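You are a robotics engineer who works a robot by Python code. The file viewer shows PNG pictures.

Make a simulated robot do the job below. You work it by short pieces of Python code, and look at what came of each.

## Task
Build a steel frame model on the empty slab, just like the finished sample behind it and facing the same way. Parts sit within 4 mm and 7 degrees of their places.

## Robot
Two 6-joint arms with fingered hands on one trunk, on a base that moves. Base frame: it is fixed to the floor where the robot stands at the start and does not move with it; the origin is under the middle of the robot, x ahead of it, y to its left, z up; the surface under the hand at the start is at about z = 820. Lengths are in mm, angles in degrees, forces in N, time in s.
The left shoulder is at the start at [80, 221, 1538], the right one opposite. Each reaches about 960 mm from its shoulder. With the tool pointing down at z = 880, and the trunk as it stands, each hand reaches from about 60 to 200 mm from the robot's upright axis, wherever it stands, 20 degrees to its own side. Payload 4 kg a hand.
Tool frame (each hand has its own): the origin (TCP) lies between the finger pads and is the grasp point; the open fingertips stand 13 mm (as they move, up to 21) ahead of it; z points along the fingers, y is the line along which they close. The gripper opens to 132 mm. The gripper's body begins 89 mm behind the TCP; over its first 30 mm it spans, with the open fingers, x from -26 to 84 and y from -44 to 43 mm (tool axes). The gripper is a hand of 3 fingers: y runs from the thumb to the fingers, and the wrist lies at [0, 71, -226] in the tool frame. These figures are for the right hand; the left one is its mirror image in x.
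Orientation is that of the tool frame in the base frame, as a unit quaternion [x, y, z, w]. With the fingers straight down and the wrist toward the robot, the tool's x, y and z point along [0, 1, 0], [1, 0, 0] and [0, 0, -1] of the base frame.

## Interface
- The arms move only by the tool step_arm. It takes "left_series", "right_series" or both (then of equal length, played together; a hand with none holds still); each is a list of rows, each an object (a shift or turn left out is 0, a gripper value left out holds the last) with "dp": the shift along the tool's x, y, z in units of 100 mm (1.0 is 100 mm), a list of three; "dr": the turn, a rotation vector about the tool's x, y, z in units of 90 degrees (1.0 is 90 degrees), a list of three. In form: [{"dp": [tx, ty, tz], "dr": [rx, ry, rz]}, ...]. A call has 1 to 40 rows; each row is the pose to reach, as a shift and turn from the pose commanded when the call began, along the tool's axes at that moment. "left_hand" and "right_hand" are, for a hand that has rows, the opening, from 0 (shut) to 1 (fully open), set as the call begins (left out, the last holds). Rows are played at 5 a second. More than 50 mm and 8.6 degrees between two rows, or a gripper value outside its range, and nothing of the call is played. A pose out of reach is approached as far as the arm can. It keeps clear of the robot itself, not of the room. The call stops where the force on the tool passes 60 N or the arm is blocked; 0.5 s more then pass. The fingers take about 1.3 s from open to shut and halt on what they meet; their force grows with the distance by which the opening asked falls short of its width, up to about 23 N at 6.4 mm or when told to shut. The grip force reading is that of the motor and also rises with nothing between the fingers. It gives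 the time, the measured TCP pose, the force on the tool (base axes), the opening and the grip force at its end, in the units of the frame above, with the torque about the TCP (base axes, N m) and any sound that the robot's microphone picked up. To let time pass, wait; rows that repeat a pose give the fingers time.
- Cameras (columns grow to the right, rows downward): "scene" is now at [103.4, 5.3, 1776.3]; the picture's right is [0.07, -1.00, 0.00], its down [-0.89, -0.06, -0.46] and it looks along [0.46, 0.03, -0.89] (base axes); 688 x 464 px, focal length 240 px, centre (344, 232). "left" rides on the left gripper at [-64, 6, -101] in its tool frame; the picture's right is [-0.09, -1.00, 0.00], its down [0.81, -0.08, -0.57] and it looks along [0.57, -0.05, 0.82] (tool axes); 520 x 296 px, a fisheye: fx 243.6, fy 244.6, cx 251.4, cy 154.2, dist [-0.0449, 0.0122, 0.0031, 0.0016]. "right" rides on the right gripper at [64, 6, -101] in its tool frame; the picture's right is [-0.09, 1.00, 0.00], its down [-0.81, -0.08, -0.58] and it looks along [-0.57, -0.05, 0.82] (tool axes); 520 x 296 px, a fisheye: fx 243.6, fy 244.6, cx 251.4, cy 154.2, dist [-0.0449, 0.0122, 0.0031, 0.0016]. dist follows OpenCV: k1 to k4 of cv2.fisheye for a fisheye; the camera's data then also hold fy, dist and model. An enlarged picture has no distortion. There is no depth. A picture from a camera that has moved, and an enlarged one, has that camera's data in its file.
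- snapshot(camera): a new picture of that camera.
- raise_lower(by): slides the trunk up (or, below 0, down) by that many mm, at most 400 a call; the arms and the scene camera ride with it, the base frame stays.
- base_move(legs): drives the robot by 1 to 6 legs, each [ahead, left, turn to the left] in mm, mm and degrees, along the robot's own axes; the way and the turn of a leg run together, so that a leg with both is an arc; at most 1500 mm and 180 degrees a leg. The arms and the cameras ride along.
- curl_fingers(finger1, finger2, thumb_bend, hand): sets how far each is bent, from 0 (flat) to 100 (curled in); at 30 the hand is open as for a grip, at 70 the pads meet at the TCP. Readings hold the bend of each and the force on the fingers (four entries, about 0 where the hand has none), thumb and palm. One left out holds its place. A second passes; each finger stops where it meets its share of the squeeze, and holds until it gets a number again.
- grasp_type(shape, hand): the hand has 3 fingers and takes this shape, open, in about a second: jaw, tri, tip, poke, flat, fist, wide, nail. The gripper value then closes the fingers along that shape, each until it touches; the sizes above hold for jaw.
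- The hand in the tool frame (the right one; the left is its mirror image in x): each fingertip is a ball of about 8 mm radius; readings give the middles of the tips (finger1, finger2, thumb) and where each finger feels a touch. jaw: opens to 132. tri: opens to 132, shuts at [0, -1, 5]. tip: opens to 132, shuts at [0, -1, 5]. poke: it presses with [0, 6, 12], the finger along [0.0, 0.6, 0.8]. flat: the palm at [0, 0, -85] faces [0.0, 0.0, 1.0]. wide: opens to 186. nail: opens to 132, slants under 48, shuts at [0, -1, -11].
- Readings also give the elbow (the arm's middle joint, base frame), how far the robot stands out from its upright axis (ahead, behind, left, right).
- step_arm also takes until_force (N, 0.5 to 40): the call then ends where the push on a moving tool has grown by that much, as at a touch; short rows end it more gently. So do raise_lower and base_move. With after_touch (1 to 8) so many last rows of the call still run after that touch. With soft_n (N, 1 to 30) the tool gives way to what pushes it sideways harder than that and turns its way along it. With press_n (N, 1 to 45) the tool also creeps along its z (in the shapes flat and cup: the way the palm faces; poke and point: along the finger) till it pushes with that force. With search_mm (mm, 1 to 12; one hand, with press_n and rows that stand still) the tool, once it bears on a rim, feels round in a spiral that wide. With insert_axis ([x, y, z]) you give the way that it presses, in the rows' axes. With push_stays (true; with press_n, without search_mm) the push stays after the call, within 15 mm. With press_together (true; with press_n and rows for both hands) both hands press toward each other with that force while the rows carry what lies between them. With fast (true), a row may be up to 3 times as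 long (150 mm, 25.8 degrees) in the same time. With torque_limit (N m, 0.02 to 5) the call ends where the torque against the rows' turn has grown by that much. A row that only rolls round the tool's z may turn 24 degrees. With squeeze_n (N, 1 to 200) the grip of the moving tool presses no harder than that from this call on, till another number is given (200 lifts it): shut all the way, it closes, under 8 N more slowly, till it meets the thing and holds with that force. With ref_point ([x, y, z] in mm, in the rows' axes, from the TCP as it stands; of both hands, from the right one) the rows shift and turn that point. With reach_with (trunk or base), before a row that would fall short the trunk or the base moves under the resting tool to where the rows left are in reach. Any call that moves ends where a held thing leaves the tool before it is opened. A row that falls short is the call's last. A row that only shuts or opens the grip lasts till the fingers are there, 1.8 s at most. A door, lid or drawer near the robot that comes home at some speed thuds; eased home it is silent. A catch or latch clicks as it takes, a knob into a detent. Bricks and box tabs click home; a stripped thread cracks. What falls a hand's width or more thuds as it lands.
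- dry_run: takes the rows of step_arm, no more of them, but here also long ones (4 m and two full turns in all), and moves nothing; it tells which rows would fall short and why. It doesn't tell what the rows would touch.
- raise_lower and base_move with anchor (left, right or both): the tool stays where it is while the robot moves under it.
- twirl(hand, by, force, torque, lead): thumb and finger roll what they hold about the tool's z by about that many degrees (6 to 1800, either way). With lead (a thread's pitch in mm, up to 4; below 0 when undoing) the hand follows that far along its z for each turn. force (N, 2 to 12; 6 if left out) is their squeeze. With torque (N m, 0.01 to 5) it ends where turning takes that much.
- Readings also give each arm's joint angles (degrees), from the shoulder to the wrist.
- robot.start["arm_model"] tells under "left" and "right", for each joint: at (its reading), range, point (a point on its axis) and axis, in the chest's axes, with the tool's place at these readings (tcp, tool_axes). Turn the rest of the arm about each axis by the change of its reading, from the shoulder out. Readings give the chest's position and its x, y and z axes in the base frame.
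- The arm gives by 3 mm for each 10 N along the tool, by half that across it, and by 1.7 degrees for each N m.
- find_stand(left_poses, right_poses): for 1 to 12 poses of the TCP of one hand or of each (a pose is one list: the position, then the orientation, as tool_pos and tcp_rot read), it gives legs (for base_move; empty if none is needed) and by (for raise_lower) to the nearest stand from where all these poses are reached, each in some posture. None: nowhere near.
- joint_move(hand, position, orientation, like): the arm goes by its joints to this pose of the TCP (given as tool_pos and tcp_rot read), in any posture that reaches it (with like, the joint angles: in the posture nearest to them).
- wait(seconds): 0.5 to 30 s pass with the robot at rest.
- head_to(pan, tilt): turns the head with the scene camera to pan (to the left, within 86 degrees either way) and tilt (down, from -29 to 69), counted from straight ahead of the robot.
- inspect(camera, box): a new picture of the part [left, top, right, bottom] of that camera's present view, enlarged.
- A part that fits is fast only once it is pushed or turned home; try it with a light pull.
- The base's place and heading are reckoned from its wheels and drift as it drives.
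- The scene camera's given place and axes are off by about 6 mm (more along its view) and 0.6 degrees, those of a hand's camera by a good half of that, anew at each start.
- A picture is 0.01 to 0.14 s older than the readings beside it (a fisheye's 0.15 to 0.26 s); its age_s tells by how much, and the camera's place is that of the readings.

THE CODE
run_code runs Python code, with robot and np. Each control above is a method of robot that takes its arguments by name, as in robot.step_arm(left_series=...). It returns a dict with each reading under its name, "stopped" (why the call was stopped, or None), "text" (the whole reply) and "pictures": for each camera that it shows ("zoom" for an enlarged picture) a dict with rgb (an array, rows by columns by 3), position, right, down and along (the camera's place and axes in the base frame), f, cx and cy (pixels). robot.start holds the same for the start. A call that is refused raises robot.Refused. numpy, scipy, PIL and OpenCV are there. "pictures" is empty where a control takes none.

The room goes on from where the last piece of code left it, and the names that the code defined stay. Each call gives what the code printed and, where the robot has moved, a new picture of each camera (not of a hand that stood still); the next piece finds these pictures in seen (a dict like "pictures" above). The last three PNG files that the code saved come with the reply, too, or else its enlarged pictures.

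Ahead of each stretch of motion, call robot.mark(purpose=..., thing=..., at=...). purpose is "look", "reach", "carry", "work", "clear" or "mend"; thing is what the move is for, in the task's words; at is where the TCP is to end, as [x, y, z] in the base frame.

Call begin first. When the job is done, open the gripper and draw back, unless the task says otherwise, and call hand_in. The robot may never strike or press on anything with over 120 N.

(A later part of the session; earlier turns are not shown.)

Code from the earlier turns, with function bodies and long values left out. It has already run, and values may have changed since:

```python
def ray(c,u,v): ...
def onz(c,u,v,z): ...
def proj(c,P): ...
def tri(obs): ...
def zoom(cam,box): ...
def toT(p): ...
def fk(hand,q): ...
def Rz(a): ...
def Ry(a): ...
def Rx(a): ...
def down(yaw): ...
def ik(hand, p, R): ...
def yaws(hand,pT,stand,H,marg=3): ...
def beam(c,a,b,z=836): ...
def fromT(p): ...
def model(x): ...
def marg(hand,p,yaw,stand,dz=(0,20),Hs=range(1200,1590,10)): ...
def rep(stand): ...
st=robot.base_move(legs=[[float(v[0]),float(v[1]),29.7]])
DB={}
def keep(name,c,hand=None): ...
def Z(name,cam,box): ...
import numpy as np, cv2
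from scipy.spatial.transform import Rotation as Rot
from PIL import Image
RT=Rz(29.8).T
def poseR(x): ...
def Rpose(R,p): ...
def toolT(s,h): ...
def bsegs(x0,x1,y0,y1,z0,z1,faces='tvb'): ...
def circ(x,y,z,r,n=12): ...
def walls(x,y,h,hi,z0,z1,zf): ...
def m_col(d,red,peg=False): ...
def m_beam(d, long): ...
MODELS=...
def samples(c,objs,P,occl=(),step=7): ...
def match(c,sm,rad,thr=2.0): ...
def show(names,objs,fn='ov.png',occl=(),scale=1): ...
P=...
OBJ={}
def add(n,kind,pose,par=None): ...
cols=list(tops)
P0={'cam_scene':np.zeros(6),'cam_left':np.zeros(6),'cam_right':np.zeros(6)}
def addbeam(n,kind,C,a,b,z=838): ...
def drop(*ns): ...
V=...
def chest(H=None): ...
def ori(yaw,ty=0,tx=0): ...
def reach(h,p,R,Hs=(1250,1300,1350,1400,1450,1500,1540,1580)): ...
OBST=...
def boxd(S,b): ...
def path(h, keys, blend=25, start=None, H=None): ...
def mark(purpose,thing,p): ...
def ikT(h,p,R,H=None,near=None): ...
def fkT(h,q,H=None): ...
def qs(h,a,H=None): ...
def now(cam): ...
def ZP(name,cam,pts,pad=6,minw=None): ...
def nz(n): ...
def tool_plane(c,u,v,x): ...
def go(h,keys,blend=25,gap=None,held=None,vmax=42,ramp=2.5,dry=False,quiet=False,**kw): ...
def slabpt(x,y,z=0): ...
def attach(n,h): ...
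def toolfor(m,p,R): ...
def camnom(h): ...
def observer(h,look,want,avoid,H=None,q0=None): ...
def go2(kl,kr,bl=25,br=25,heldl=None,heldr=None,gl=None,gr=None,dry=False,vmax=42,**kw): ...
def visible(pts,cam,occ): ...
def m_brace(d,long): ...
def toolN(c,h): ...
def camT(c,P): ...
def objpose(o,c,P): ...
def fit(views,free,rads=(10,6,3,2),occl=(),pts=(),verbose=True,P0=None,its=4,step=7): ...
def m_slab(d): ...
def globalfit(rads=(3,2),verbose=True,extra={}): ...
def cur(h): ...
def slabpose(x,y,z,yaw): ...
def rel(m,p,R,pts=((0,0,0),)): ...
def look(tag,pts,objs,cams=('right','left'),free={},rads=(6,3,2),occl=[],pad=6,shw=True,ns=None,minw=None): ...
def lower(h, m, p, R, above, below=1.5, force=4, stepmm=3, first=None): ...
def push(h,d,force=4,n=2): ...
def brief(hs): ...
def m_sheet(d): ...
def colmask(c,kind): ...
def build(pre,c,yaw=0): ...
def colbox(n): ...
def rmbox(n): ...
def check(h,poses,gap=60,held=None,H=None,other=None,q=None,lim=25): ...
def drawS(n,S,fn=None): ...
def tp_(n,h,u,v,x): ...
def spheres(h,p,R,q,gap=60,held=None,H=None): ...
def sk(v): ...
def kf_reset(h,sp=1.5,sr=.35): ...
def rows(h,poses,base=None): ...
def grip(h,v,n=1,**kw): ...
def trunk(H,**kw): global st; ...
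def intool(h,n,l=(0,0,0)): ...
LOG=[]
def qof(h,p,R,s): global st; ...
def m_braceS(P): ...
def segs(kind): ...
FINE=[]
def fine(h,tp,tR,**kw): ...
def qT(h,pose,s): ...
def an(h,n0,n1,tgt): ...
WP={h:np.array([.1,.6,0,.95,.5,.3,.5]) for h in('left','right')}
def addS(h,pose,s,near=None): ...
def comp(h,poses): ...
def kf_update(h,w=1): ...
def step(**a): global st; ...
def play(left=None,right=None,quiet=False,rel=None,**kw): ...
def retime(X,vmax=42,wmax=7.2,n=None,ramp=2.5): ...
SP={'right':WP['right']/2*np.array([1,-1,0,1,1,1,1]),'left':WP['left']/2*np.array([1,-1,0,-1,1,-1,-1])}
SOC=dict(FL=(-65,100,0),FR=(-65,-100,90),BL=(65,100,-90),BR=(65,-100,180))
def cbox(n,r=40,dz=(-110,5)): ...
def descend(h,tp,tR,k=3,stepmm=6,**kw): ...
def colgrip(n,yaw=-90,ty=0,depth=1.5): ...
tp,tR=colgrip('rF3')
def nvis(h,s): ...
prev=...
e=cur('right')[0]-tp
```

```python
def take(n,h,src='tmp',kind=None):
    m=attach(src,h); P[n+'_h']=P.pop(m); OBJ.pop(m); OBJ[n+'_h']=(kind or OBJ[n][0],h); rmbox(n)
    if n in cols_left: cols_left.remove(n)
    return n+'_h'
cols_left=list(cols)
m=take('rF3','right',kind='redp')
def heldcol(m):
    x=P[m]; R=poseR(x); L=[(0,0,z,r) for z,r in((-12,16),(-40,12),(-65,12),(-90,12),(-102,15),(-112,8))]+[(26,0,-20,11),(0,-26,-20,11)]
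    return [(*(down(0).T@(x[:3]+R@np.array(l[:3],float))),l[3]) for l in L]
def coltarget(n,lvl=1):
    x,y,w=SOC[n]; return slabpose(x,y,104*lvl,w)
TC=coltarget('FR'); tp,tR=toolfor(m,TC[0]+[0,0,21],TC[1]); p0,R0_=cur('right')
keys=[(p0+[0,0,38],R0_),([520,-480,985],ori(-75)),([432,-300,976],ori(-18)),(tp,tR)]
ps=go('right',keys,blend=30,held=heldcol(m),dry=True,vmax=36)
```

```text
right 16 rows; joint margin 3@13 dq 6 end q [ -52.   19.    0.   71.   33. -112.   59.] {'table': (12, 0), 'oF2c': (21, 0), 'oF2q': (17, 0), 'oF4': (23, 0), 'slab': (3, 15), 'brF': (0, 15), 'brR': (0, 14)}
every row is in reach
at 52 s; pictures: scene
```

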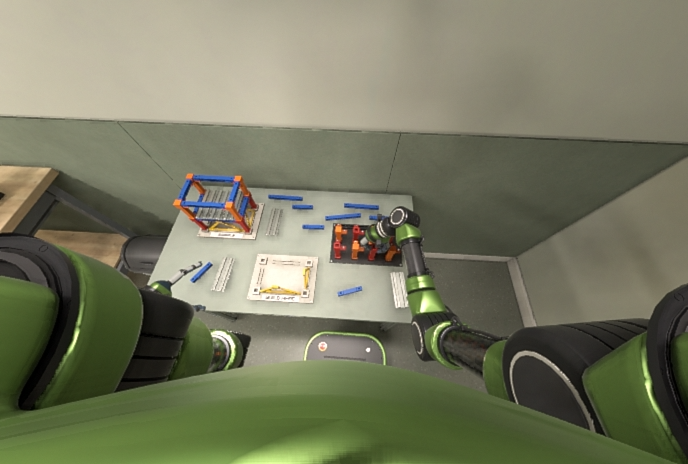

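```python
del OBST['brF'],OBST['brR']
cx_,cy_=P['slab'][:2]
for i,(f,z) in enumerate(((1,855),(.8,874),(.6,893),(.42,912),(.25,930))):
    OBST['brF%d'%i]=(cx_-70,cx_-60,cy_-84*f,cy_+84*f,800,z); OBST['brR%d'%i]=(cx_-49*max(f,.3),cx_+49*max(f,.3),cy_-105,cy_-95,800,z)
mark('carry','red column',tp-[0,0,21])
go('right',keys,blend=30,held=heldcol(m),vmax=36)
def sbox(n,lvl=1,r=40):
    x,y,w=SOC[n]; return [slabpt(x+a,y+b,z+104*(lvl-1)) for a in(-r,r) for b in(-r,r) for z in(-16,130)]
built=['brL2','brS2']
vv=look('U',sbox('FR'),[m,'slab'],free={m:[1,1,1,2,2,2]},occl=built,rads=(10,6,3,2))
FOOT=[(0,0,-115),(0,0,0)]
rel(m,*TC,FOOT)
```

```text
right 16 rows; joint margin 3@13 dq 6 end q [ -52.   19.    0.   71.   33. -112.   59.] {'table': (12, 0), 'oF2c': (21, 0), 'oF2q': (17, 0), 'oF4': (23, 0), 'slab': (3, 15), 'brR0': (8, 15), 'brR1': (11, 15), 'brF0': (8, 15), 'brF1': (18, 15), 'brR2': (20, 14), 'brR4': (23, 15)}
right T [ 428.52 -223.64  970.3     0.31   -0.75   -0.37] F [-0.01  0.58 -0.8 ] gap 21.3 ff [7.3, 6.3, 0.1, 0.0, 13.7, 0.1] q [ -52.   19.    0.   71.   33. -112.   59.] [[10.7, 11.8, 4.6], [-11.7, 11.6, 4.7], [-0.4, -12.2, 4.0]]
t 56.1 H 1580.9 stopped  [] {}
err [-0.04 -0.73  1.51] [0.32 0.35 0.09]
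rU/rF3_h 158/213 0.27; rU/slab 215/221 0.17; lU/rF3_h 171/219 0.37; lU/slab 263/297 0.28
n_right_56.1 [ 0.38 -1.36 -0.3  -0.04 -0.02 -0.05] +- [0.11 0.18 0.2  0.07 0.05 0.05]
n_left_56.1 [-0.22  0.27  0.3   0.02  0.01 -0.02] +- [0.27 0.4  0.38 0.06 0.04 0.04]
rF3_h [-0.37  1.04  4.5   1.67  0.76 90.59] +- [0.04 0.1  0.17 0.06 0.18 0.13]
rel rot [-0.51  0.89  0.1 ] [-1.02 -2.67 22.18] [ 0.76 -1.65 22.16]
at 56 s; pictures: scene, right, ov.png
```

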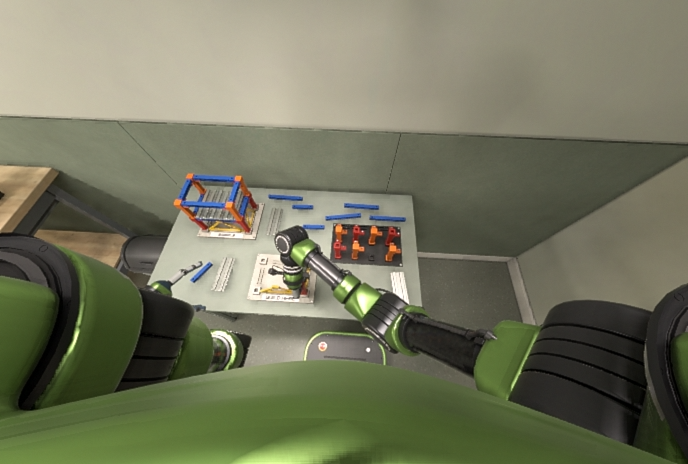

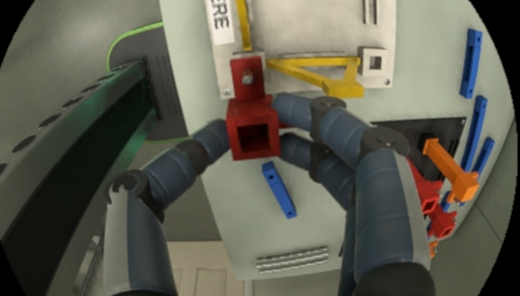

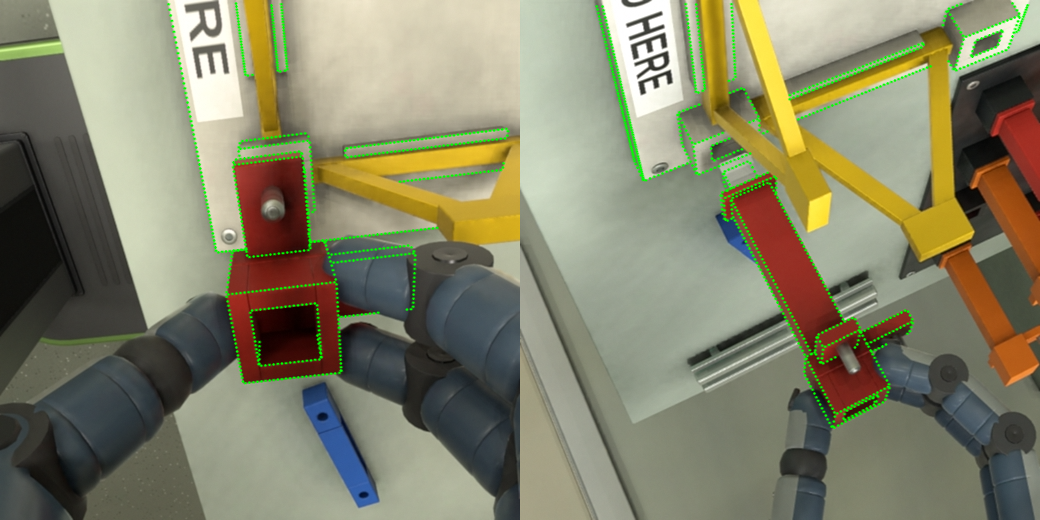

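```python
p,R=objpose(m,dict(st=st),P)
c=ZP('lU2','left',[p+R@np.array([x,y,z]) for x in(-15,15) for y in(-15,15) for z in(-95,-135)],pad=2,minw=30)
print(c['f'])
Image.fromarray(c['rgb']).resize((780,780),Image.BICUBIC).save('ov1.png')
show('lU2',[m,'slab'],'ov2.png',occl=built,scale=1.5)
```

```text
1939.9
at 56 s; pictures: ov1.png, ov2.png
```

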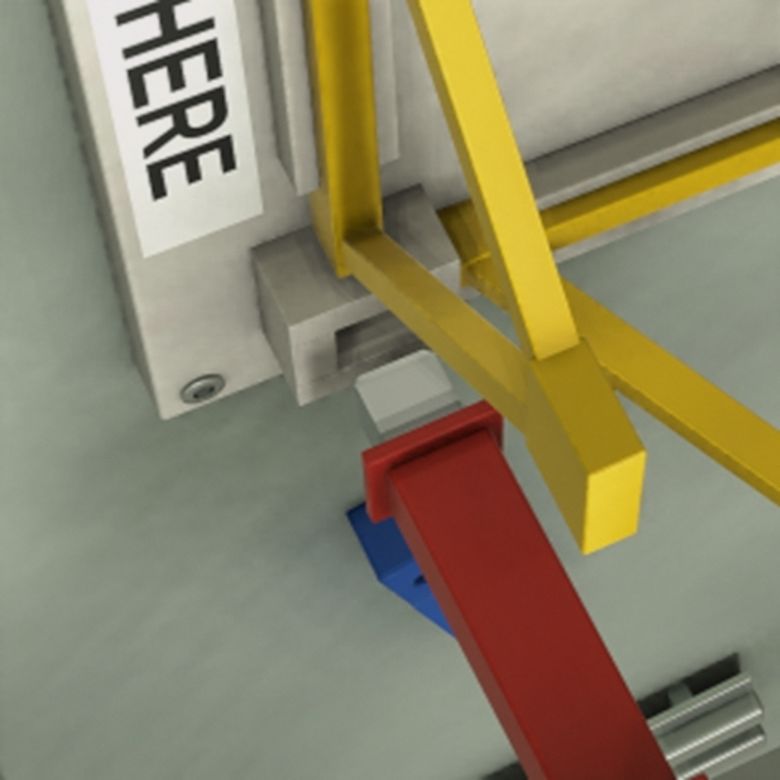

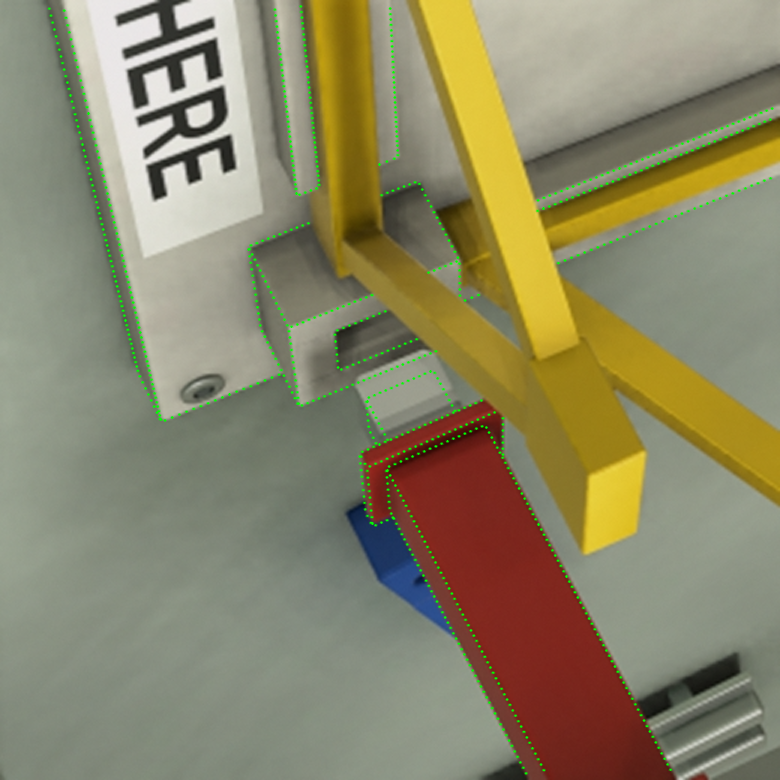

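```python
P['dcol'][9]=7;P['dcol'][10]=13; P['dcol'][7]=101;P['dcol'][8]=3
MODELS['redp']=MODELS['red'];MODELS['orap']=MODELS['ora']
mark('work','red column',toolfor(m,*TC)[0])
lower('right',m,*TC,above=17,first=3,below=2.5,force=6,stepmm=4)
vv=look('V',sbox('FR'),[m,'slab'],free={m:[1,1,1,2,2,2]},occl=built,rads=(8,4,2))
rel(m,*TC,FOOT)
```

```text
right T [ 428.17 -219.63  963.7     0.75   -1.95   -0.48] F [-0.22  0.01  1.2 ] gap 21.6 ff [7.8, 6.5, 0.0, 0.1, 14.2, 0.0] q [ -53.   18.    0.   70.   32. -110.   58.] [[11.2, 11.1, 4.4], [-11.1, 12.3, 5.7], [0.0, -12.6, 3.1]]
t 57.9 H 1580.8 stopped stopped in row 6 (right hand): the force on the tool changed by as much as was asked; the commanded pose now l [] {}
tcp-target [-0.04  3.68 15.86]
rV/rF3_h 149/206 0.26; rV/slab 203/214 0.17; lV/rF3_h 166/207 0.46; lV/slab 253/295 0.28
n_right_57.9 [ 1.18 -0.98 -1.08 -0.03  0.03 -0.  ] +- [0.11 0.18 0.2  0.07 0.05 0.05]
n_left_57.9 [-0.46 -0.42  0.38  0.01 -0.01 -0.03] +- [0.27 0.41 0.39 0.05 0.04 0.05]
rF3_h [-2.25  0.97  4.77  1.61  0.82 90.69] +- [0.04 0.1  0.17 0.06 0.19 0.13]
rel rot [-0.13 -0.32  0.14] [-0.12  2.39 14.98] [-0.76  2.65 14.98]
at 58 s; pictures: scene, right, ov.png
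```

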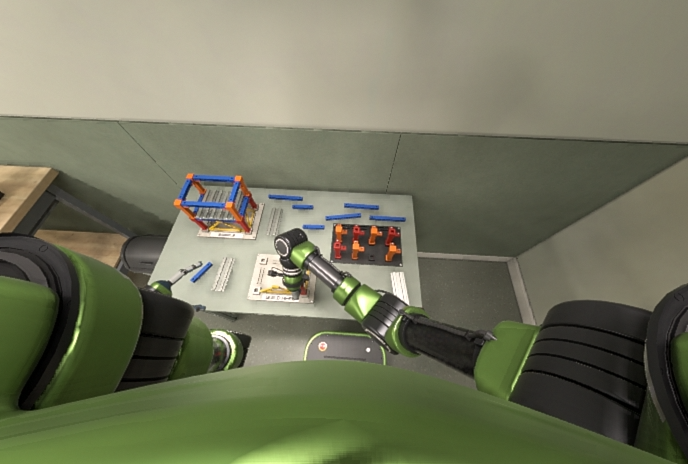

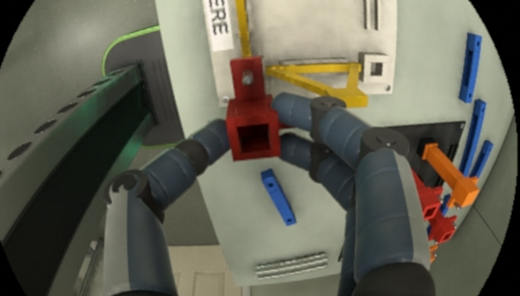

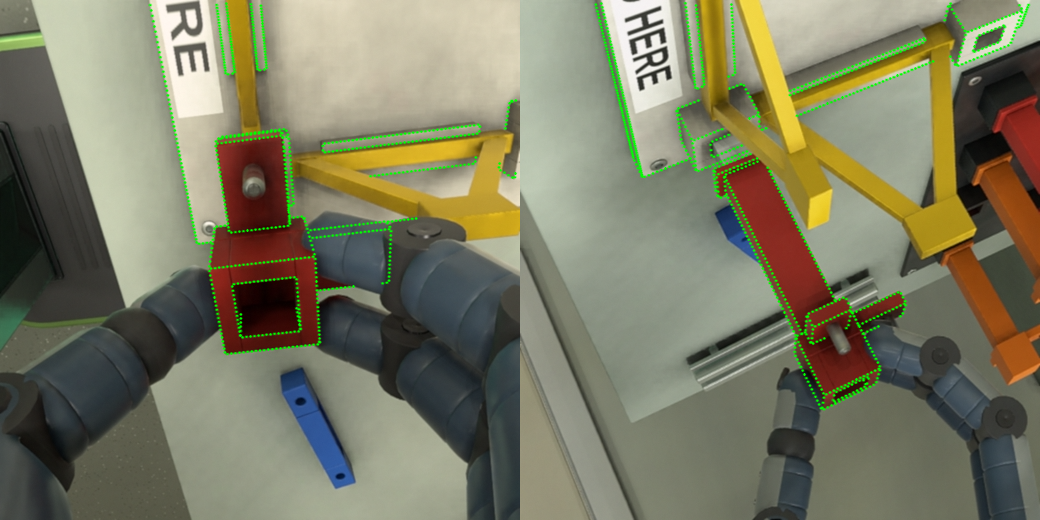

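```python
seen_t=set()
for n,c in DB.items():
    if c['hand']=='scene': continue
    k=(c['hand'],c['st']['time'])
    if k in seen_t: continue
    seen_t.add(k); p,R=toolT(c['st'],c['hand']); Rc=RT@np.array([c['right'],c['down'],c['along']]).T
    nn=P.get('n_%s_%.1f'%k,np.zeros(6))
    print(n,k[1],R.T@(RT@c['position']-p),np.degrees(Rot.from_matrix(R.T@Rc).as_rotvec()),'n',nn[:3],'n+cam', (RT@c['position']-p-R@np.array([64*(1 if k[0]=='right' else -1),6,-101]))+nn[:3])
print(robot.snapshot(camera='right')['text'])
```

```text
lA_sample 3.1 [ -64.77    6.96 -100.68] [-26.46  29.24 -91.97] n [ 0.14  0.4  -0.71] n+cam [ 1.12 -0.37 -0.53]
rA_1 3.1 [  64.95    6.54 -101.25] [-26.49 -29.18  92.14] n [-0.42  1.09  0.14] n+cam [0.12 2.03 0.39]
rB_1 4.5 [  64.3     5.71 -101.22] [-26.64 -29.04  92.1 ] n [-0.62 -0.7   0.  ] n+cam [-0.91 -0.4   0.22]
lB_beams 4.5 [ -66.64    6.08 -101.05] [-26.39  29.21 -91.98] n [0.14 0.71 1.02] n+cam [ 0.17 -1.94  1.1 ]
rC_1 11.6 [  65.86    6.44 -101.83] [-26.67 -29.09  91.93] n [ 0.05  0.97 -1.33] n+cam [-0.39 -0.89 -0.51]
lC_slab 11.6 [ -63.46    7.13 -101.71] [-26.51  29.13 -92.04] n [ 1.13  1.18 -0.65] n+cam [-0.01  0.91  0.2 ]
rD 13.3 [  65.41    7.   -101.34] [-26.54 -29.34  92.07] n [-0.14  0.27  0.26] n+cam [-1.12 -1.15  0.61]
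rE 15.0 [  65.05    6.67 -100.12] [-26.57 -29.24  92.15] n [0. 0. 0.] n+cam [-0.66 -1.06 -0.88]
rF_1 19.3 [  65.39    6.79 -100.86] [-26.51 -29.12  92.07] n [-0.19  0.15  0.44] n+cam [-0.98 -1.24  0.3 ]
lF 19.3 [ -65.22    5.44 -100.29] [-26.44  29.16 -92.01] n [-0.42 -0.11  0.  ] n+cam [ 0.65  0.64 -0.77]
rG 20.3 [  65.31    7.37 -102.21] [-26.35 -29.06  92.09] n [ 0.71 -1.3   0.13] n+cam [-0.56 -2.68  1.38]
lG 20.3 [ -65.18    5.33 -100.29] [-26.54  29.15 -92.06] n [-0.62 -0.33 -0.23] n+cam [ 0.54  0.39 -0.93]
rH 22.8 [  63.22    5.81 -102.63] [-26.5  -29.21  91.99] n [-0.   -1.37 -1.17] n+cam [ 0.24 -0.6   0.45]
lH 22.8 [ -65.57    5.23 -100.07] [-26.66  29.24 -91.9 ] n [-0.95 -0.76 -0.14] n+cam [ 0.47  0.21 -1.13]
rI 25.2 [  63.14    5.58 -102.53] [-26.53 -29.16  91.86] n [-0.25 -0.6  -1.6 ] n+cam [ 0.21  0.25 -0.08]
lI 25.2 [ -64.92    5.43 -100.46] [-26.42  29.06 -92.22] n [-0.21  0.07 -0.15] n+cam [ 0.73  0.64 -0.67]
rK 29.4 [  64.4     6.51 -100.93] [-26.62 -29.18  91.96] n [-0.04  0.16  0.76] n+cam [-0.54 -0.25  0.71]
rL 30.2 [  64.74    7.13 -100.72] [-26.35 -29.03  92.02] n [-0.52  0.46 -0.46] n+cam [-1.64 -0.29 -0.71]
rM 36.6 [  63.93    5.93 -101.71] [-26.43 -29.1   91.98] n [ 0.56 -0.77  0.5 ] n+cam [ 0.65 -0.84  1.2 ]
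lM 36.6 [ -65.27    5.28 -100.31] [-26.55  29.16 -92.06] n [-0.42 -0.48  0.11] n+cam [ 0.79  0.34 -0.59]
rN 37.5 [  65.36    5.9  -101.7 ] [-26.5  -29.24  92.05] n [ 1.1  -1.11  0.96] n+cam [-0.24 -1.26  1.7 ]
lN 37.5 [ -65.18    5.33 -100.29] [-26.54  29.16 -92.06] n [-0.42 -0.19  0.18] n+cam [ 0.74  0.53 -0.52]
rO 40.2 [  64.31    5.17 -100.82] [-26.42 -29.2   91.94] n [ 0.38 -0.61  0.17] n+cam [ 0.07 -1.43 -0.05]
lO 40.2 [ -65.18    5.33 -100.29] [-26.55  29.16 -92.06] n [-0.44 -0.38  0.11] n+cam [ 0.72  0.35 -0.59]
rP 41.5 [  64.5     5.04 -100.83] [-26.49 -29.2   91.96] n [ 0.24 -0.03  0.08] n+cam [-0.26 -0.98 -0.13]
lP 41.5 [ -65.18    5.33 -100.29] [-26.54  29.16 -92.06] n [-0.16  0.11  0.16] n+cam [ 1.    0.83 -0.54]
rQ 48.0 [  62.61    5.11 -101.82] [-26.44 -29.06  92.  ] n [-0.27 -1.83  0.72] n+cam [-1.66 -0.95  1.55]
rR 49.3 [  64.38    6.27 -102.15] [-26.54 -29.03  91.88] n [-0.67  0.09  0.8 ] n+cam [-0.3  -0.19  1.95]
rS 50.2 [  64.04    6.18 -100.74] [-26.54 -29.17  91.93] n [ 0.38 -0.23  1.61] n+cam [ 0.42 -0.41  1.35]
rT 52.4 [  64.5     5.48 -101.07] [-26.67 -29.16  91.82] n [-0.87 -0.79 -0.48] n+cam [-0.37 -0.27 -0.41]
rU 56.1 [  64.25    6.04 -101.19] [-26.52 -29.1   92.11] n [ 0.38 -1.36 -0.3 ] n+cam [ 0.41 -1.12 -0.11]
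lU 56.1 [ -65.03    5.21 -100.4 ] [-26.51  29.02 -92.08] n [-0.22  0.27  0.3 ] n+cam [ 0.95  0.92 -0.2 ]
rV 57.9 [  64.21    3.82 -101.2 ] [-26.61 -29.    91.98] n [ 1.18 -0.98 -1.08] n+cam [-1.   -0.75 -0.95]
lV 57.9 [ -65.18    5.33 -100.29] [-26.56  29.14 -92.07] n [-0.46 -0.42  0.38] n+cam [ 0.7   0.31 -0.32]
taken
at 58 s; pictures: none, as the robot has not moved
```

```python
MR={h:Rot.from_rotvec(np.radians(v)).as_matrix() for h,v in dict(left=[-26.52,29.16,-92.04],right=[-26.52,-29.14,92.0]).items()}
MP=dict(left=np.array([-64.6,6,-101.]),right=np.array([64.5,6,-101.3]))
def camT(c,P):
    h=c['hand']; k=P['cam_'+h]
    if h=='scene':
        if 'Rc' not in c:
            R=RT@np.array([c['right'],c['down'],c['along']]).T; u,_,vt=np.linalg.svd(R); c['Rc']=u@vt
        R=c['Rc']; p=RT@np.array(c['position']); n=P.get('n_scene_%.1f'%c['st']['time'])
        if n is not None: p=p+n[:3]; R=Rot.from_rotvec(np.radians(n[3:])).as_matrix()@R
    else:
        tp,tR=toolN(c,h); p=tp+tR@MP[h]; R=tR@MR[h]
    p=p+R@k[:3]; R=R@Rot.from_rotvec(np.radians(k[3:6])).as_matrix()
    o={a:c[a] for a in('f','fy','cx','cy','model','dist') if a in c}
    o.update(position=p,right=R[:,0],down=R[:,1],along=R[:,2]); return o
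done=set()
for n,c in DB.items():
    if c['hand']=='scene': continue
    k='n_%s_%.1f'%(c['hand'],c['st']['time'])
    if k in done: continue
    done.add(k); nz(n); p,R=toolT(c['st'],c['hand']); Rc=RT@np.array([c['right'],c['down'],c['along']]).T
    P[k][:3]+=RT@c['position']-p-R@MP[c['hand']]
    P[k][3:]+=np.degrees(Rot.from_matrix(Rc@(R@MR[c['hand']]).T).as_rotvec())
V.update({'rU':['slab','brS2','brL2'],'rV':['slab','brS2','brL2'],'rR':['rF3','oF2','oF4'],'rS':['rF3','oF2','oF4'],'rT':['oF2','oF4'],'rN':['slab','brL2'],'rO':['slab','brL2'],'rH':['slab'],'rL':['brS','rB4','b5']})
for n in('rU','rV'): DB[n]['occl']=['rF3_h']
for n in('rN','rO'): DB[n]['occl']=['brS_h']
DB['rH']['occl']=['brL_h']
NS=[.8,.8,.8,.1,.1,.1]
globalfit((4,2),verbose=3)
prev=DB['rM']['st']
for L in LOG:
    if L['t']<=36.7 or L['h']!='right': continue
    s=L.get('st') or DB['rN']['st']; r=L['rows'][-1]
    p0,R0=nvis('right',prev); c=(p0+R0@np.array(r['dp'])*100,R0@Rot.from_rotvec(np.radians(np.array(r.get('dr',[0,0,0]))*90)).as_matrix())
    p1,R1=nvis('right',s); pr,Rr=toolT(s,'right'); q0=qT('right',(p0,R0),prev); qc=qT('right',c,s); q1=qT('right',(p1,R1),s)
    print(L['t'],bool(L['stopped']),'cmd',c[0]-p0,'vis-cmd',p1-c[0],np.degrees(Rot.from_matrix(R1@c[1].T).as_rotvec()),'n',p1-pr,'\n     dq cmd',qc-q0,'vis-cmd',q1-qc)
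    prev=s
```

```text
slab [ 492.76 -121.66  847.85    0.      0.      0.07] +- [0.24 0.22 0.68 0.05]
zg [837.85 943.97 921.75] +- [0.69 0.69 9.  ]
cam_scene [ 0.77  2.66 -2.66  0.39 -0.01  0.09] +- [0.83 0.86 1.03 0.07 0.07 0.07]
cam_left [ 1.05  0.68 -4.12 -0.02  0.11  0.29] +- [0.52 0.7  0.58 0.05 0.06 0.05]
cam_right [-1.25  3.75  0.37 -0.05 -0.3   0.36] +- [0.21 0.43 0.6  0.03 0.04 0.05]
dcol [ 11.93   7.44  25.46  20.09  33.93   7.89   8.7  100.92   3.25   7.    13.  ] +- [0.02 0.03 0.07 0.06 0.04 0.02 0.02 0.15 0.19 1.   2.  ]
dbeam [11.76  7.98 17.19  3.31 39.05 22.  ] +- [0.07 0.02 0.1  0.03 0.06]
dbrace [12.86  3.93 16.02 95.08 49.05  4.02  9.7   7.23 16.04  7.85  3.2   2.94] +- [0.06 0.02 3.   0.3  0.13 0.02 0.27 2.12 2.13 0.34 0.09 0.02]
dslab [ 65.03 100.11  14.9    7.39  16.31  99.94 135.03  10.47  59.91  34.77   4.71   8.44   8.12] +- [0.05 0.08 0.03 0.04 0.06 0.08 0.11 0.11 0.1  0.1  0.02 0.02 0.05]
37.5 False cmd [-1.42  2.12 -5.67] vis-cmd [0.71 1.39 0.36] [ 0.09  0.19 -0.28] n [ 0.07 -0.55  0.9 ] 
     dq cmd [ 0.62 -2.05  3.09  1.96  1.66 -0.  ] vis-cmd [ 0.09  0.41 -0.62  0.31  0.11  0.2 ]
40.2 True cmd [ -1.75  -0.12 -21.37] vis-cmd [-0.71  1.03  2.14] [-0.18 -0.15  0.07] n [ 0.14 -0.85 -0.42] 
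     dq cmd [-0.42  1.61 -6.53  0.    4.61  1.91] vis-cmd [-0.22 -0.03  0.4  -0.17 -0.49  0.05]
41.5 False cmd [0. 0. 0.] vis-cmd [ 0.04  0.2  -0.15] [-0.   -0.02  0.  ] n [ 0.13 -0.74 -0.48] 
     dq cmd [ 0.01  0.01 -0.03  0.    0.02  0.  ] vis-cmd [-0.02  0.05 -0.12 -0.    0.07  0.04]
48.0 False cmd [ 111.64 -271.27   38.24] vis-cmd [-2.65 -2.66 -0.86] [ 0.1   0.24 -0.17] n [-1.25 -0.58  1.  ] 
     dq cmd [ 48.04 -26.03  44.51  59.54  18.24 132.83] vis-cmd [ 0.38 -0.35  0.26  0.15 -0.24 -0.07]
49.3 False cmd [  5.36   5.31 -17.2 ] vis-cmd [1.75 0.23 0.84] [-0.08 -0.29 -0.1 ] n [-0.11 -0.03  1.34] 
     dq cmd [-0.66  0.68 -3.71  0.03  3.33 -2.02] vis-cmd [-0.06  0.07  0.07 -0.12  0.21  0.04]
50.2 False cmd [-3.63 -2.7  -3.13] vis-cmd [-0.19 -0.18  0.18] [ 0.44 -0.08  0.02] n [ 0.48 -0.03  0.89] 
     dq cmd [ 0.35 -0.18 -0.31  0.13 -0.37 -0.26] vis-cmd [ 0.25 -0.11  0.07  0.46 -0.04 -0.33]
50.8 False cmd [-0.27  0.51 -2.13] vis-cmd [-0.08 -0.44 -0.36] [-0.2  -0.24 -0.09] n [0. 0. 0.] 
     dq cmd [-0.27  0.1  -0.4  -0.38  0.31  0.18] vis-cmd [-0.07 -0.17  0.19 -0.23  0.25 -0.  ]
52.4 False cmd [0. 0. 0.] vis-cmd [-0.3  -0.79 -1.44] [0.03 0.02 0.03] n [-0.53 -0.19 -0.64] 
     dq cmd [-0.01 -0.02  0.03 -0.01  0.    0.01] vis-cmd [ 0.12 -0.02 -0.23  0.06  0.07 -0.26]
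56.1 False cmd [-174.8   267.29   28.73] vis-cmd [1.17 0.22 1.62] [ 0.06  0.54 -0.04] n [ 0.44 -0.47 -0.19] 
     dq cmd [-44.15  12.46 -11.78  -7.42 -27.89 -36.38] vis-cmd [ 0.3   0.33 -0.32  0.43 -0.4  -0.07]
57.9 True cmd [ -0.67   1.68 -24.66] vis-cmd [-0.56  2.5  17.37] [-0.02 -0.21  0.17] n [-0.43 -0.3  -0.88] 
     dq cmd [-0.34  0.04 -4.02 -1.2   4.42 -2.4 ] vis-cmd [-0.32 -0.26  3.35  0.43 -2.44  1.81]
at 58 s; pictures: none, as the robot has not moved
```

```python
def err(m,p,R,l):
    q,Q=objpose(m,dict(st=st),P); return q+Q@np.array(l,float)-p-R@np.array(l,float)
def shift(h,d,n=3,**kw):
    p0,R0=cur(h); d=np.array(d,float); s0=st
    ps=[(p0+d*np.array([min(1,(i+1)/max(1,n-1))]*2+[(i+1)/n if d[2]<0 else 1]),R0) for i in range(n)]
    play(**{h:ps},rel=True,quiet=True,**kw); FINE.append(dict(h=h,s0=s0,s1=st,b=ps[-1]))
fit(vv,{m:[1,1,1,2,2,2],**{nz(n):NS for n in vv}},rads=(6,3,2),P0=P0,verbose=False)
e=err(m,*TC,FOOT[0]); print(e,P[m])
mark('mend','red column',toolfor(m,*TC)[0])
shift('right',[-e[0],-e[1],1.5])
vv=look('W',sbox('FR'),[m,'slab'],free={m:[.5,.5,.5,1,1,1]},occl=built,shw=False)
rel(m,*TC,FOOT)
```

```text
[ 0.01  2.77 14.66] [-0.73  0.94  4.62  1.52  0.96 90.84]
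rW/rF3_h 139/203 0.29; rW/slab 213/233 0.16; lW/rF3_h 163/203 0.41; lW/slab 267/297 0.32
n_right_58.7 [-0.45  1.3  -0.35  0.03  0.05 -0.03] +- [0.13 0.23 0.2  0.09 0.06 0.06]
n_left_58.7 [ 0.   -0.01  0.38  0.03  0.05 -0.11] +- [0.3  0.42 0.44 0.07 0.05 0.05]
rF3_h [-0.54  0.89  4.48  1.5   0.66 90.76] +- [0.05 0.1  0.17 0.07 0.19 0.14]
rel rot [ 0.05 -0.57  0.34] [-0.05  0.85 14.99] [-1.19  0.75 14.98]
at 59 s; pictures: scene, 169_zoom.png, 171_zoom.png
```

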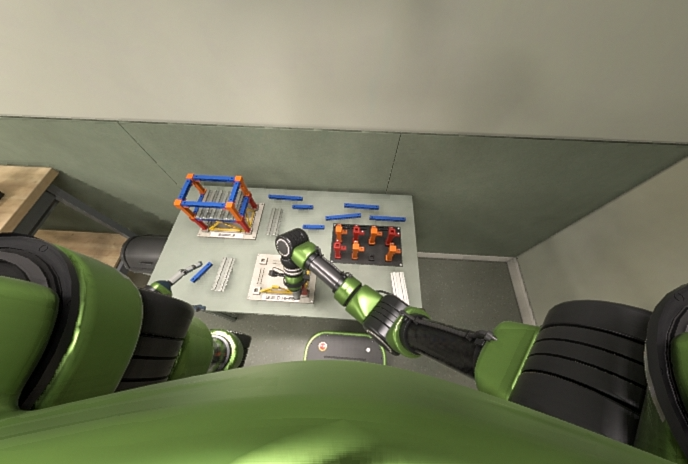

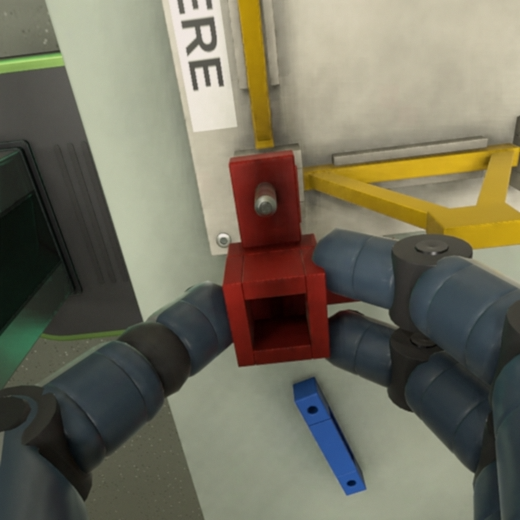

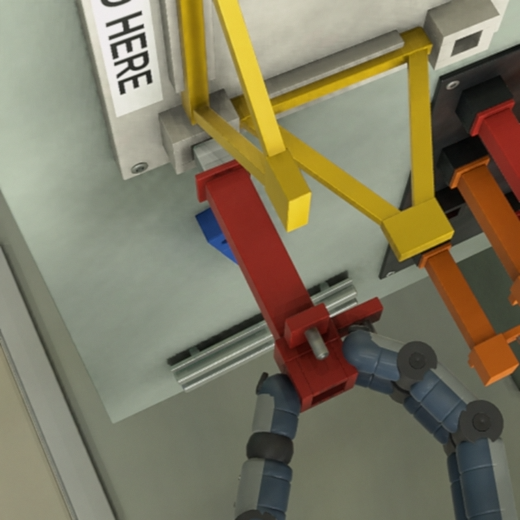

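```python
def insert(h,depth,dxy=(0,0),force=6,stepmm=4,**kw):
    p0,R0=cur(h); n=max(2,int(np.ceil(depth/stepmm)))
    play(**{h:[(p0+np.array([dxy[0],dxy[1],-depth*(i+1)/n]),R0) for i in range(n)]},rel=True,until_force=force,**kw)
mark('work','red column',toolfor(m,*TC)[0])
insert('right',18,(0.2,-0.4))
vv=look('X',sbox('FR'),[m,'slab'],free={m:[1,1,1,2,2,2]},occl=built)
rel(m,*TC,FOOT)
```

```text
right T [ 427.88 -224.77  947.9     0.8    -2.05   -0.39] F [-0.51 -0.28  2.7 ] gap 21.9 ff [8.0, 6.3, 0.0, 0.0, 14.7, 0.0] q [ -52.   18.    0.   68.   31. -108.   56.] [[10.9, 10.6, 4.7], [-10.9, 12.1, 5.2], [-0.3, -13.5, 2.5]]
t 60.1 H 1581.0 stopped  [] {}
rX/rF3_h 122/169 0.26; rX/slab 235/248 0.11; lX/rF3_h 148/188 0.35; lX/slab 251/281 0.32
n_right_60.1 [ 0.89 -0.31 -0.24 -0.03  0.01  0.  ] +- [0.12 0.21 0.19 0.09 0.06 0.06]
n_left_60.1 [ 0.07 -0.16  0.3   0.03  0.03 -0.11] +- [0.3  0.43 0.44 0.07 0.05 0.05]
rF3_h [-0.48  0.66  4.34  2.   -0.25 90.78] +- [0.06 0.12 0.19 0.08 0.23 0.17]
rel rot [ 0.99 -0.05  0.37] [ 0.51 -0.15 -0.34] [ 0.42 -2.15 -0.36]
at 60 s; pictures: scene, right, ov.png
```

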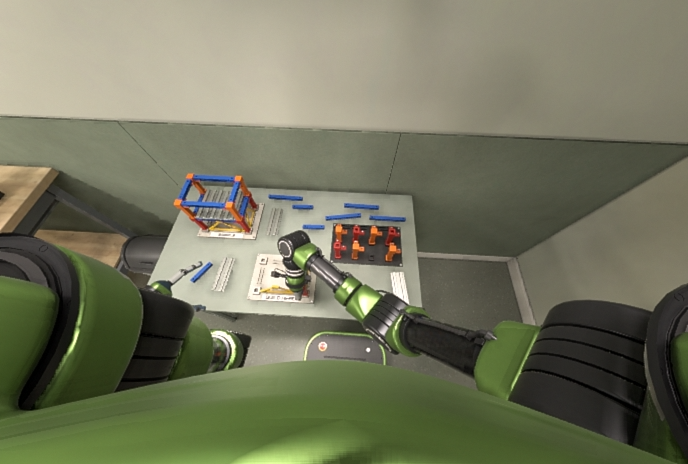

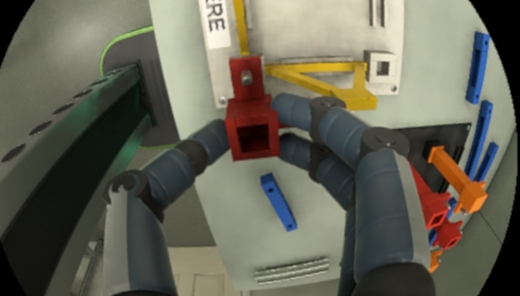

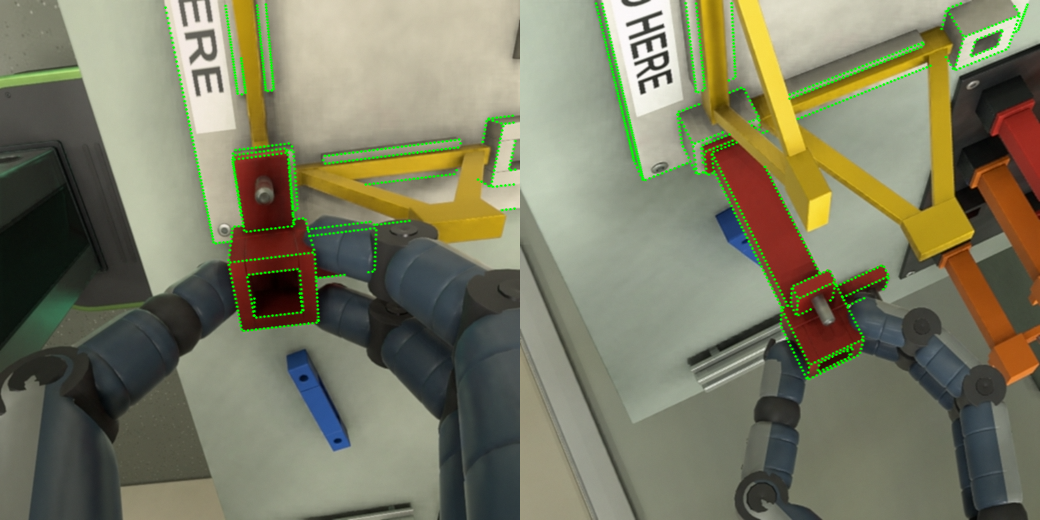

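```python
mark('clear','red column',cur('right')[0]+[0,0,30])
grip('right',0.26)
def placed(name,kind,T): add(name,kind,Rpose(T[1],T[0])); built.append(name)
def colobst(name):
    x=P[name]; R=poseR(x)
    for s,b in(('',(-12,12,-12,12,-104,0)),('b',(0,34,-8,8,-26,-20)),('c',(-8,8,-34,0,-26,-20)),('p',(23,29,-3,3,-26,-9)),('q',(-3,3,-29,-23,-26,-9))):
        c=np.array([x[:3]+R@np.array([b[i],b[2+j],b[4+k]],float) for i in(0,1) for j in(0,1) for k in(0,1)]); OBST[name+s]=tuple(np.stack([c.min(0),c.max(0)],1).ravel())
placed('cFR','red',TC); colobst('cFR')
vv=look('Y',sbox('FR'),['cFR','slab'],free={'cFR':[1,1,1,1,1,2]},occl=built,shw=False)
rel('cFR',*TC,FOOT)
n='rB4'; tp,tR=colgrip(n,depth=3); p0,R0_=cur('right')
keys=[(p0+[0,0,35],R0_@Rx(-3)),(tp+[0,0,60],tR,'j',[0,0,12]),(tp+[0,0,21],tR)]
mark('reach','red column',tp)
ps=retime(path('right',keys,blend=35)); mm,b=check('right',ps,35)
```

```text
right T [ 429.45 -225.44  946.7     0.61   -2.17   -0.48] F [-0.55  0.66 -0.5 ] gap 35.2 ff [0.3, 0.1, 0.0, 0.0, 0.0, 0.1] q [ -52.   18.    0.   68.   31. -108.   56.] 
t 61.3 H 1580.9 stopped  [] {}
[[11.2, 25.0, 4.7], [-11.7, 25.1, 4.5], [-0.5, -25.7, 3.6]]
rY/cFR 121/156 0.21; rY/slab 226/243 0.14; lY/cFR 157/188 0.42; lY/slab 251/281 0.28
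n_right_61.3 [-0.8   0.75 -0.41 -0.01  0.08  0.09] +- [0.12 0.2  0.2  0.09 0.06 0.06]
n_left_61.3 [ 0.22  0.14  0.27  0.02 -0.04 -0.03] +- [0.3  0.43 0.44 0.07 0.05 0.05]
cFR [ 428.24 -223.58  952.08    0.01   -0.45   90.12] +- [0.13 0.23 0.16 0.1  0.21 0.17]
rel rot [0.45 0.02 0.06] [ 0.5  -0.33 -0.26] [ 0.53 -1.24 -0.26]
right 17 rows; joint margin 3@1 dq 6 end q [  2.  18.   0.  71.  40. -90.  87.] {'brR4': (23, 0), 'cFR': (4, 0), 'cFRb': (15, 0), 'cFRc': (11, 0), 'cFRp': (21, 0), 'cFRq': (2, 0), 'rB4': (11, 16), 'rB4q': (16, 16), 'oB3q': (21, 16)}
at 61 s; pictures: scene, right, 181_zoom.png, 183_zoom.png
```

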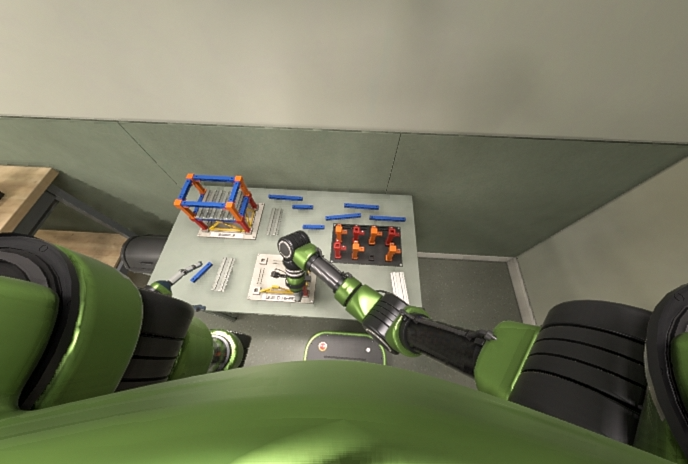

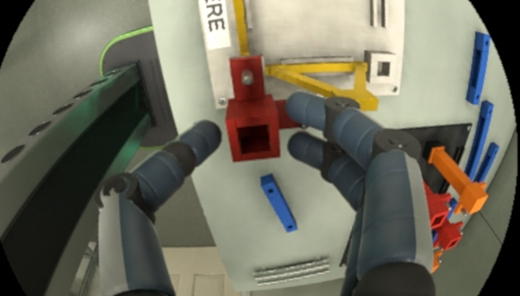

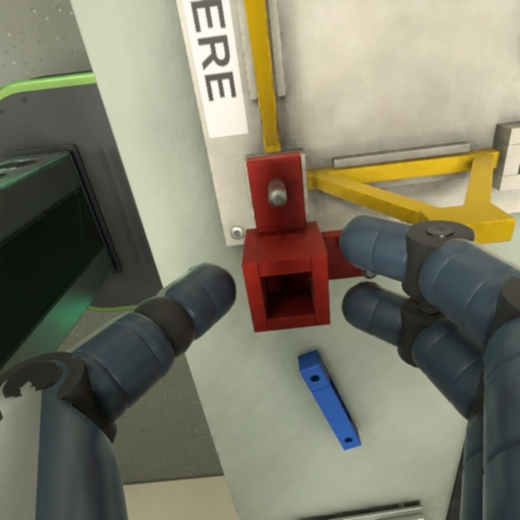

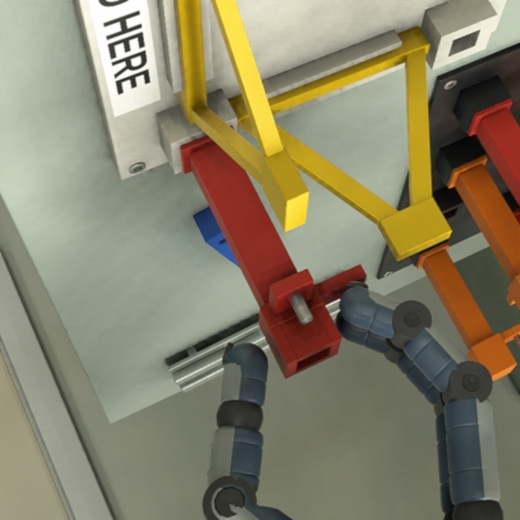

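```python
play(right=ps)
others=lambda n:[c for c in cols_left if c!=n]
vv=look('Z',cbox('rB4'),['rB4','oB3','oF4'],cams=('right',),occl=cols_left,rads=(12,6,3,2))
print(intool('right','rB4'),cur('right')[0]-ps[-1][0],LOG[-1]['y'][:3])
```

```text
right T [ 680.63 -563.35  962.3    -0.11    0.03  -89.78] F [0.32 0.16 0.1 ] gap 35.4 ff [0.0, 0.0, 0.0, 0.0, 0.0, 0.0] q [  2.  18.   0.  71.  40. -90.  87.] 
t 65.2 H 1581.0 stopped  [] {}
rZ/rB4 192/246 0.40; rZ/oB3 117/171 0.42; rZ/oF4 95/122 0.46
n_right_65.2 [-1.28 -0.55 -0.25  0.02  0.05  0.  ] +- [0.06 0.04 0.1  0.04 0.05 0.03]
[-0.88 -0.03 18.08] [0.93 0.36 0.08] [2.21 0.91 0.33]
at 65 s; pictures: scene, right, ov.png
```

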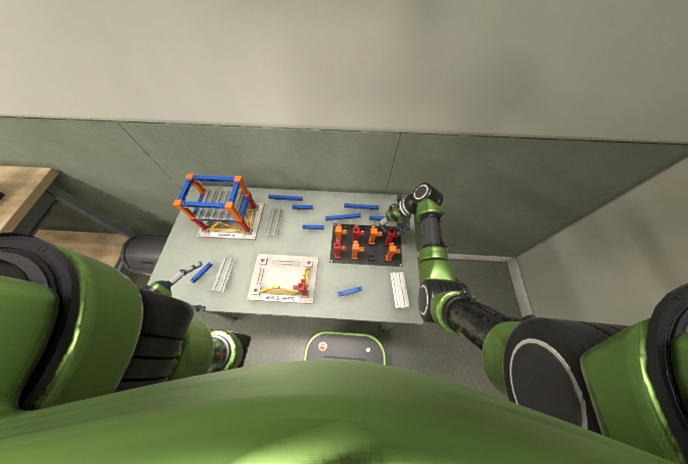

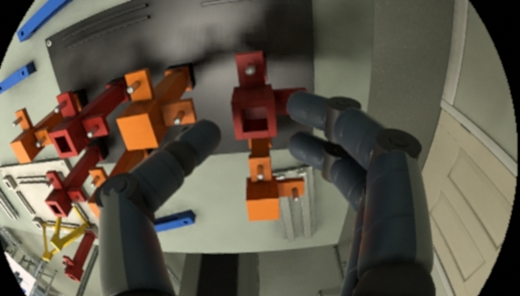

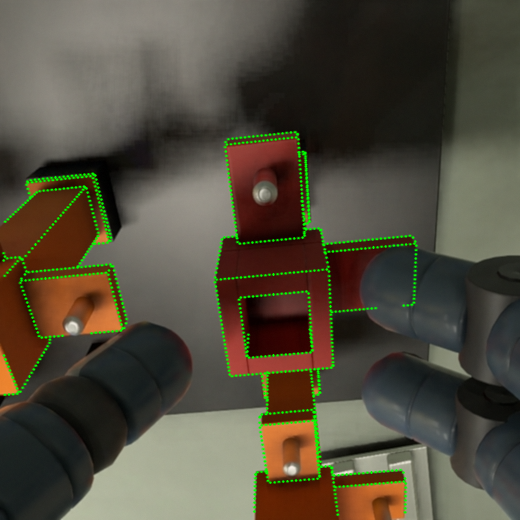

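```python
def pickcol(h,n,tp,tR,tag,near):
    descend(h,tp,tR,quiet=True)
    for i in range(2):
        look(tag+str(i),cbox(n),[n]+near,cams=(h,),occl=cols_left,shw=False)
        e=cur(h)[0]-tp; et=tR.T@e; print('grip error in tool',et,'ff',st[h+'_finger forces'])
        if abs(et[0])<1.5 and abs(et[1])<2.5 and -2<et[2]<2.5: break
        if i==1: return None
        shift(h,-e*.8,n=2)
    grip(h,0.0,squeeze_n=15)
    add('tmp',OBJ[n][0],[*P[n][:2],P['zg'][1],0,0,P[n][5]])
    look(tag+'g',cbox(n),['tmp']+near,cams=(h,),occl=others(n),free={'tmp':[1,1,.3,1,1,1]})
    print(intool(h,'tmp')); return take(n,h)
m=pickcol('right','rB4',tp,tR,'a',['oB3','oF4'])
TC=coltarget('FL'); tp,tR=toolfor(m,TC[0]+[0,0,18.5],TC[1]); p0,R0_=cur('right')
keys=[(p0+[0,0,135],R0_),([560,-330,1090],tR),(np.r_[tp[:2],1090],tR),(tp,tR)]
ps=go('right',keys,blend=45,held=heldcol(m),dry=True)
```

```text
ra0/rB4 155/237 0.37; ra0/oB3 140/200 0.45; ra0/oF4 98/121 0.42
n_right_66.4 [ 0.41  0.25  2.08  0.05  0.01 -0.08] +- [0.06 0.04 0.09 0.05 0.05 0.04]
grip error in tool [-1.12  0.73  0.39] ff [0.0, 0.0, 0.0, 0.1, 0.1, 0.0]
right T [ 676.9  -565.25  938.3     0.47   -0.01  -89.89] F [-0.01 -1.03  0.2 ] gap 21.1 ff [7.3, 6.1, 0.1, 0.0, 13.2, 0.0] q [  2.  18.   0.  67.  40. -87.  85.] [[11.2, 10.6, 4.5], [-11.3, 12.2, 4.8], [0.6, -12.9, 3.1]]
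t 67.9 H 1581.0 stopped  [] {}
[[11.6, 16.7, 5.6], [-11.8, 16.9, 5.5], [-0.2, -19.5, 3.1]]
rag/tmp 163/237 0.38; rag/oB3 157/200 0.41; rag/oF4 104/118 0.36
n_right_67.9 [ 0.05  0.15  0.56 -0.01  0.05 -0.02] +- [0.08 0.07 0.1  0.06 0.06 0.05]
tmp [ 678.03 -563.79  944.05    0.28   -0.16    0.36] +- [0.14 0.09 0.19 0.1  0.2  0.16]
[ 1.12 -1.3  -5.18]
right 23 rows; joint margin 12@4 dq 9 end q [-66.  36.   0.  43.  22. -43. 144.] {'table': (12, 0), 'oB3': (25, 0), 'oB3c': (21, 0), 'oB3q': (16, 0), 'oF2': (24, 7), 'slab': (0, 22), 'brF0': (6, 22), 'brF1': (18, 21)}
every row is in reach
at 68 s; pictures: scene, right, ov.png
```

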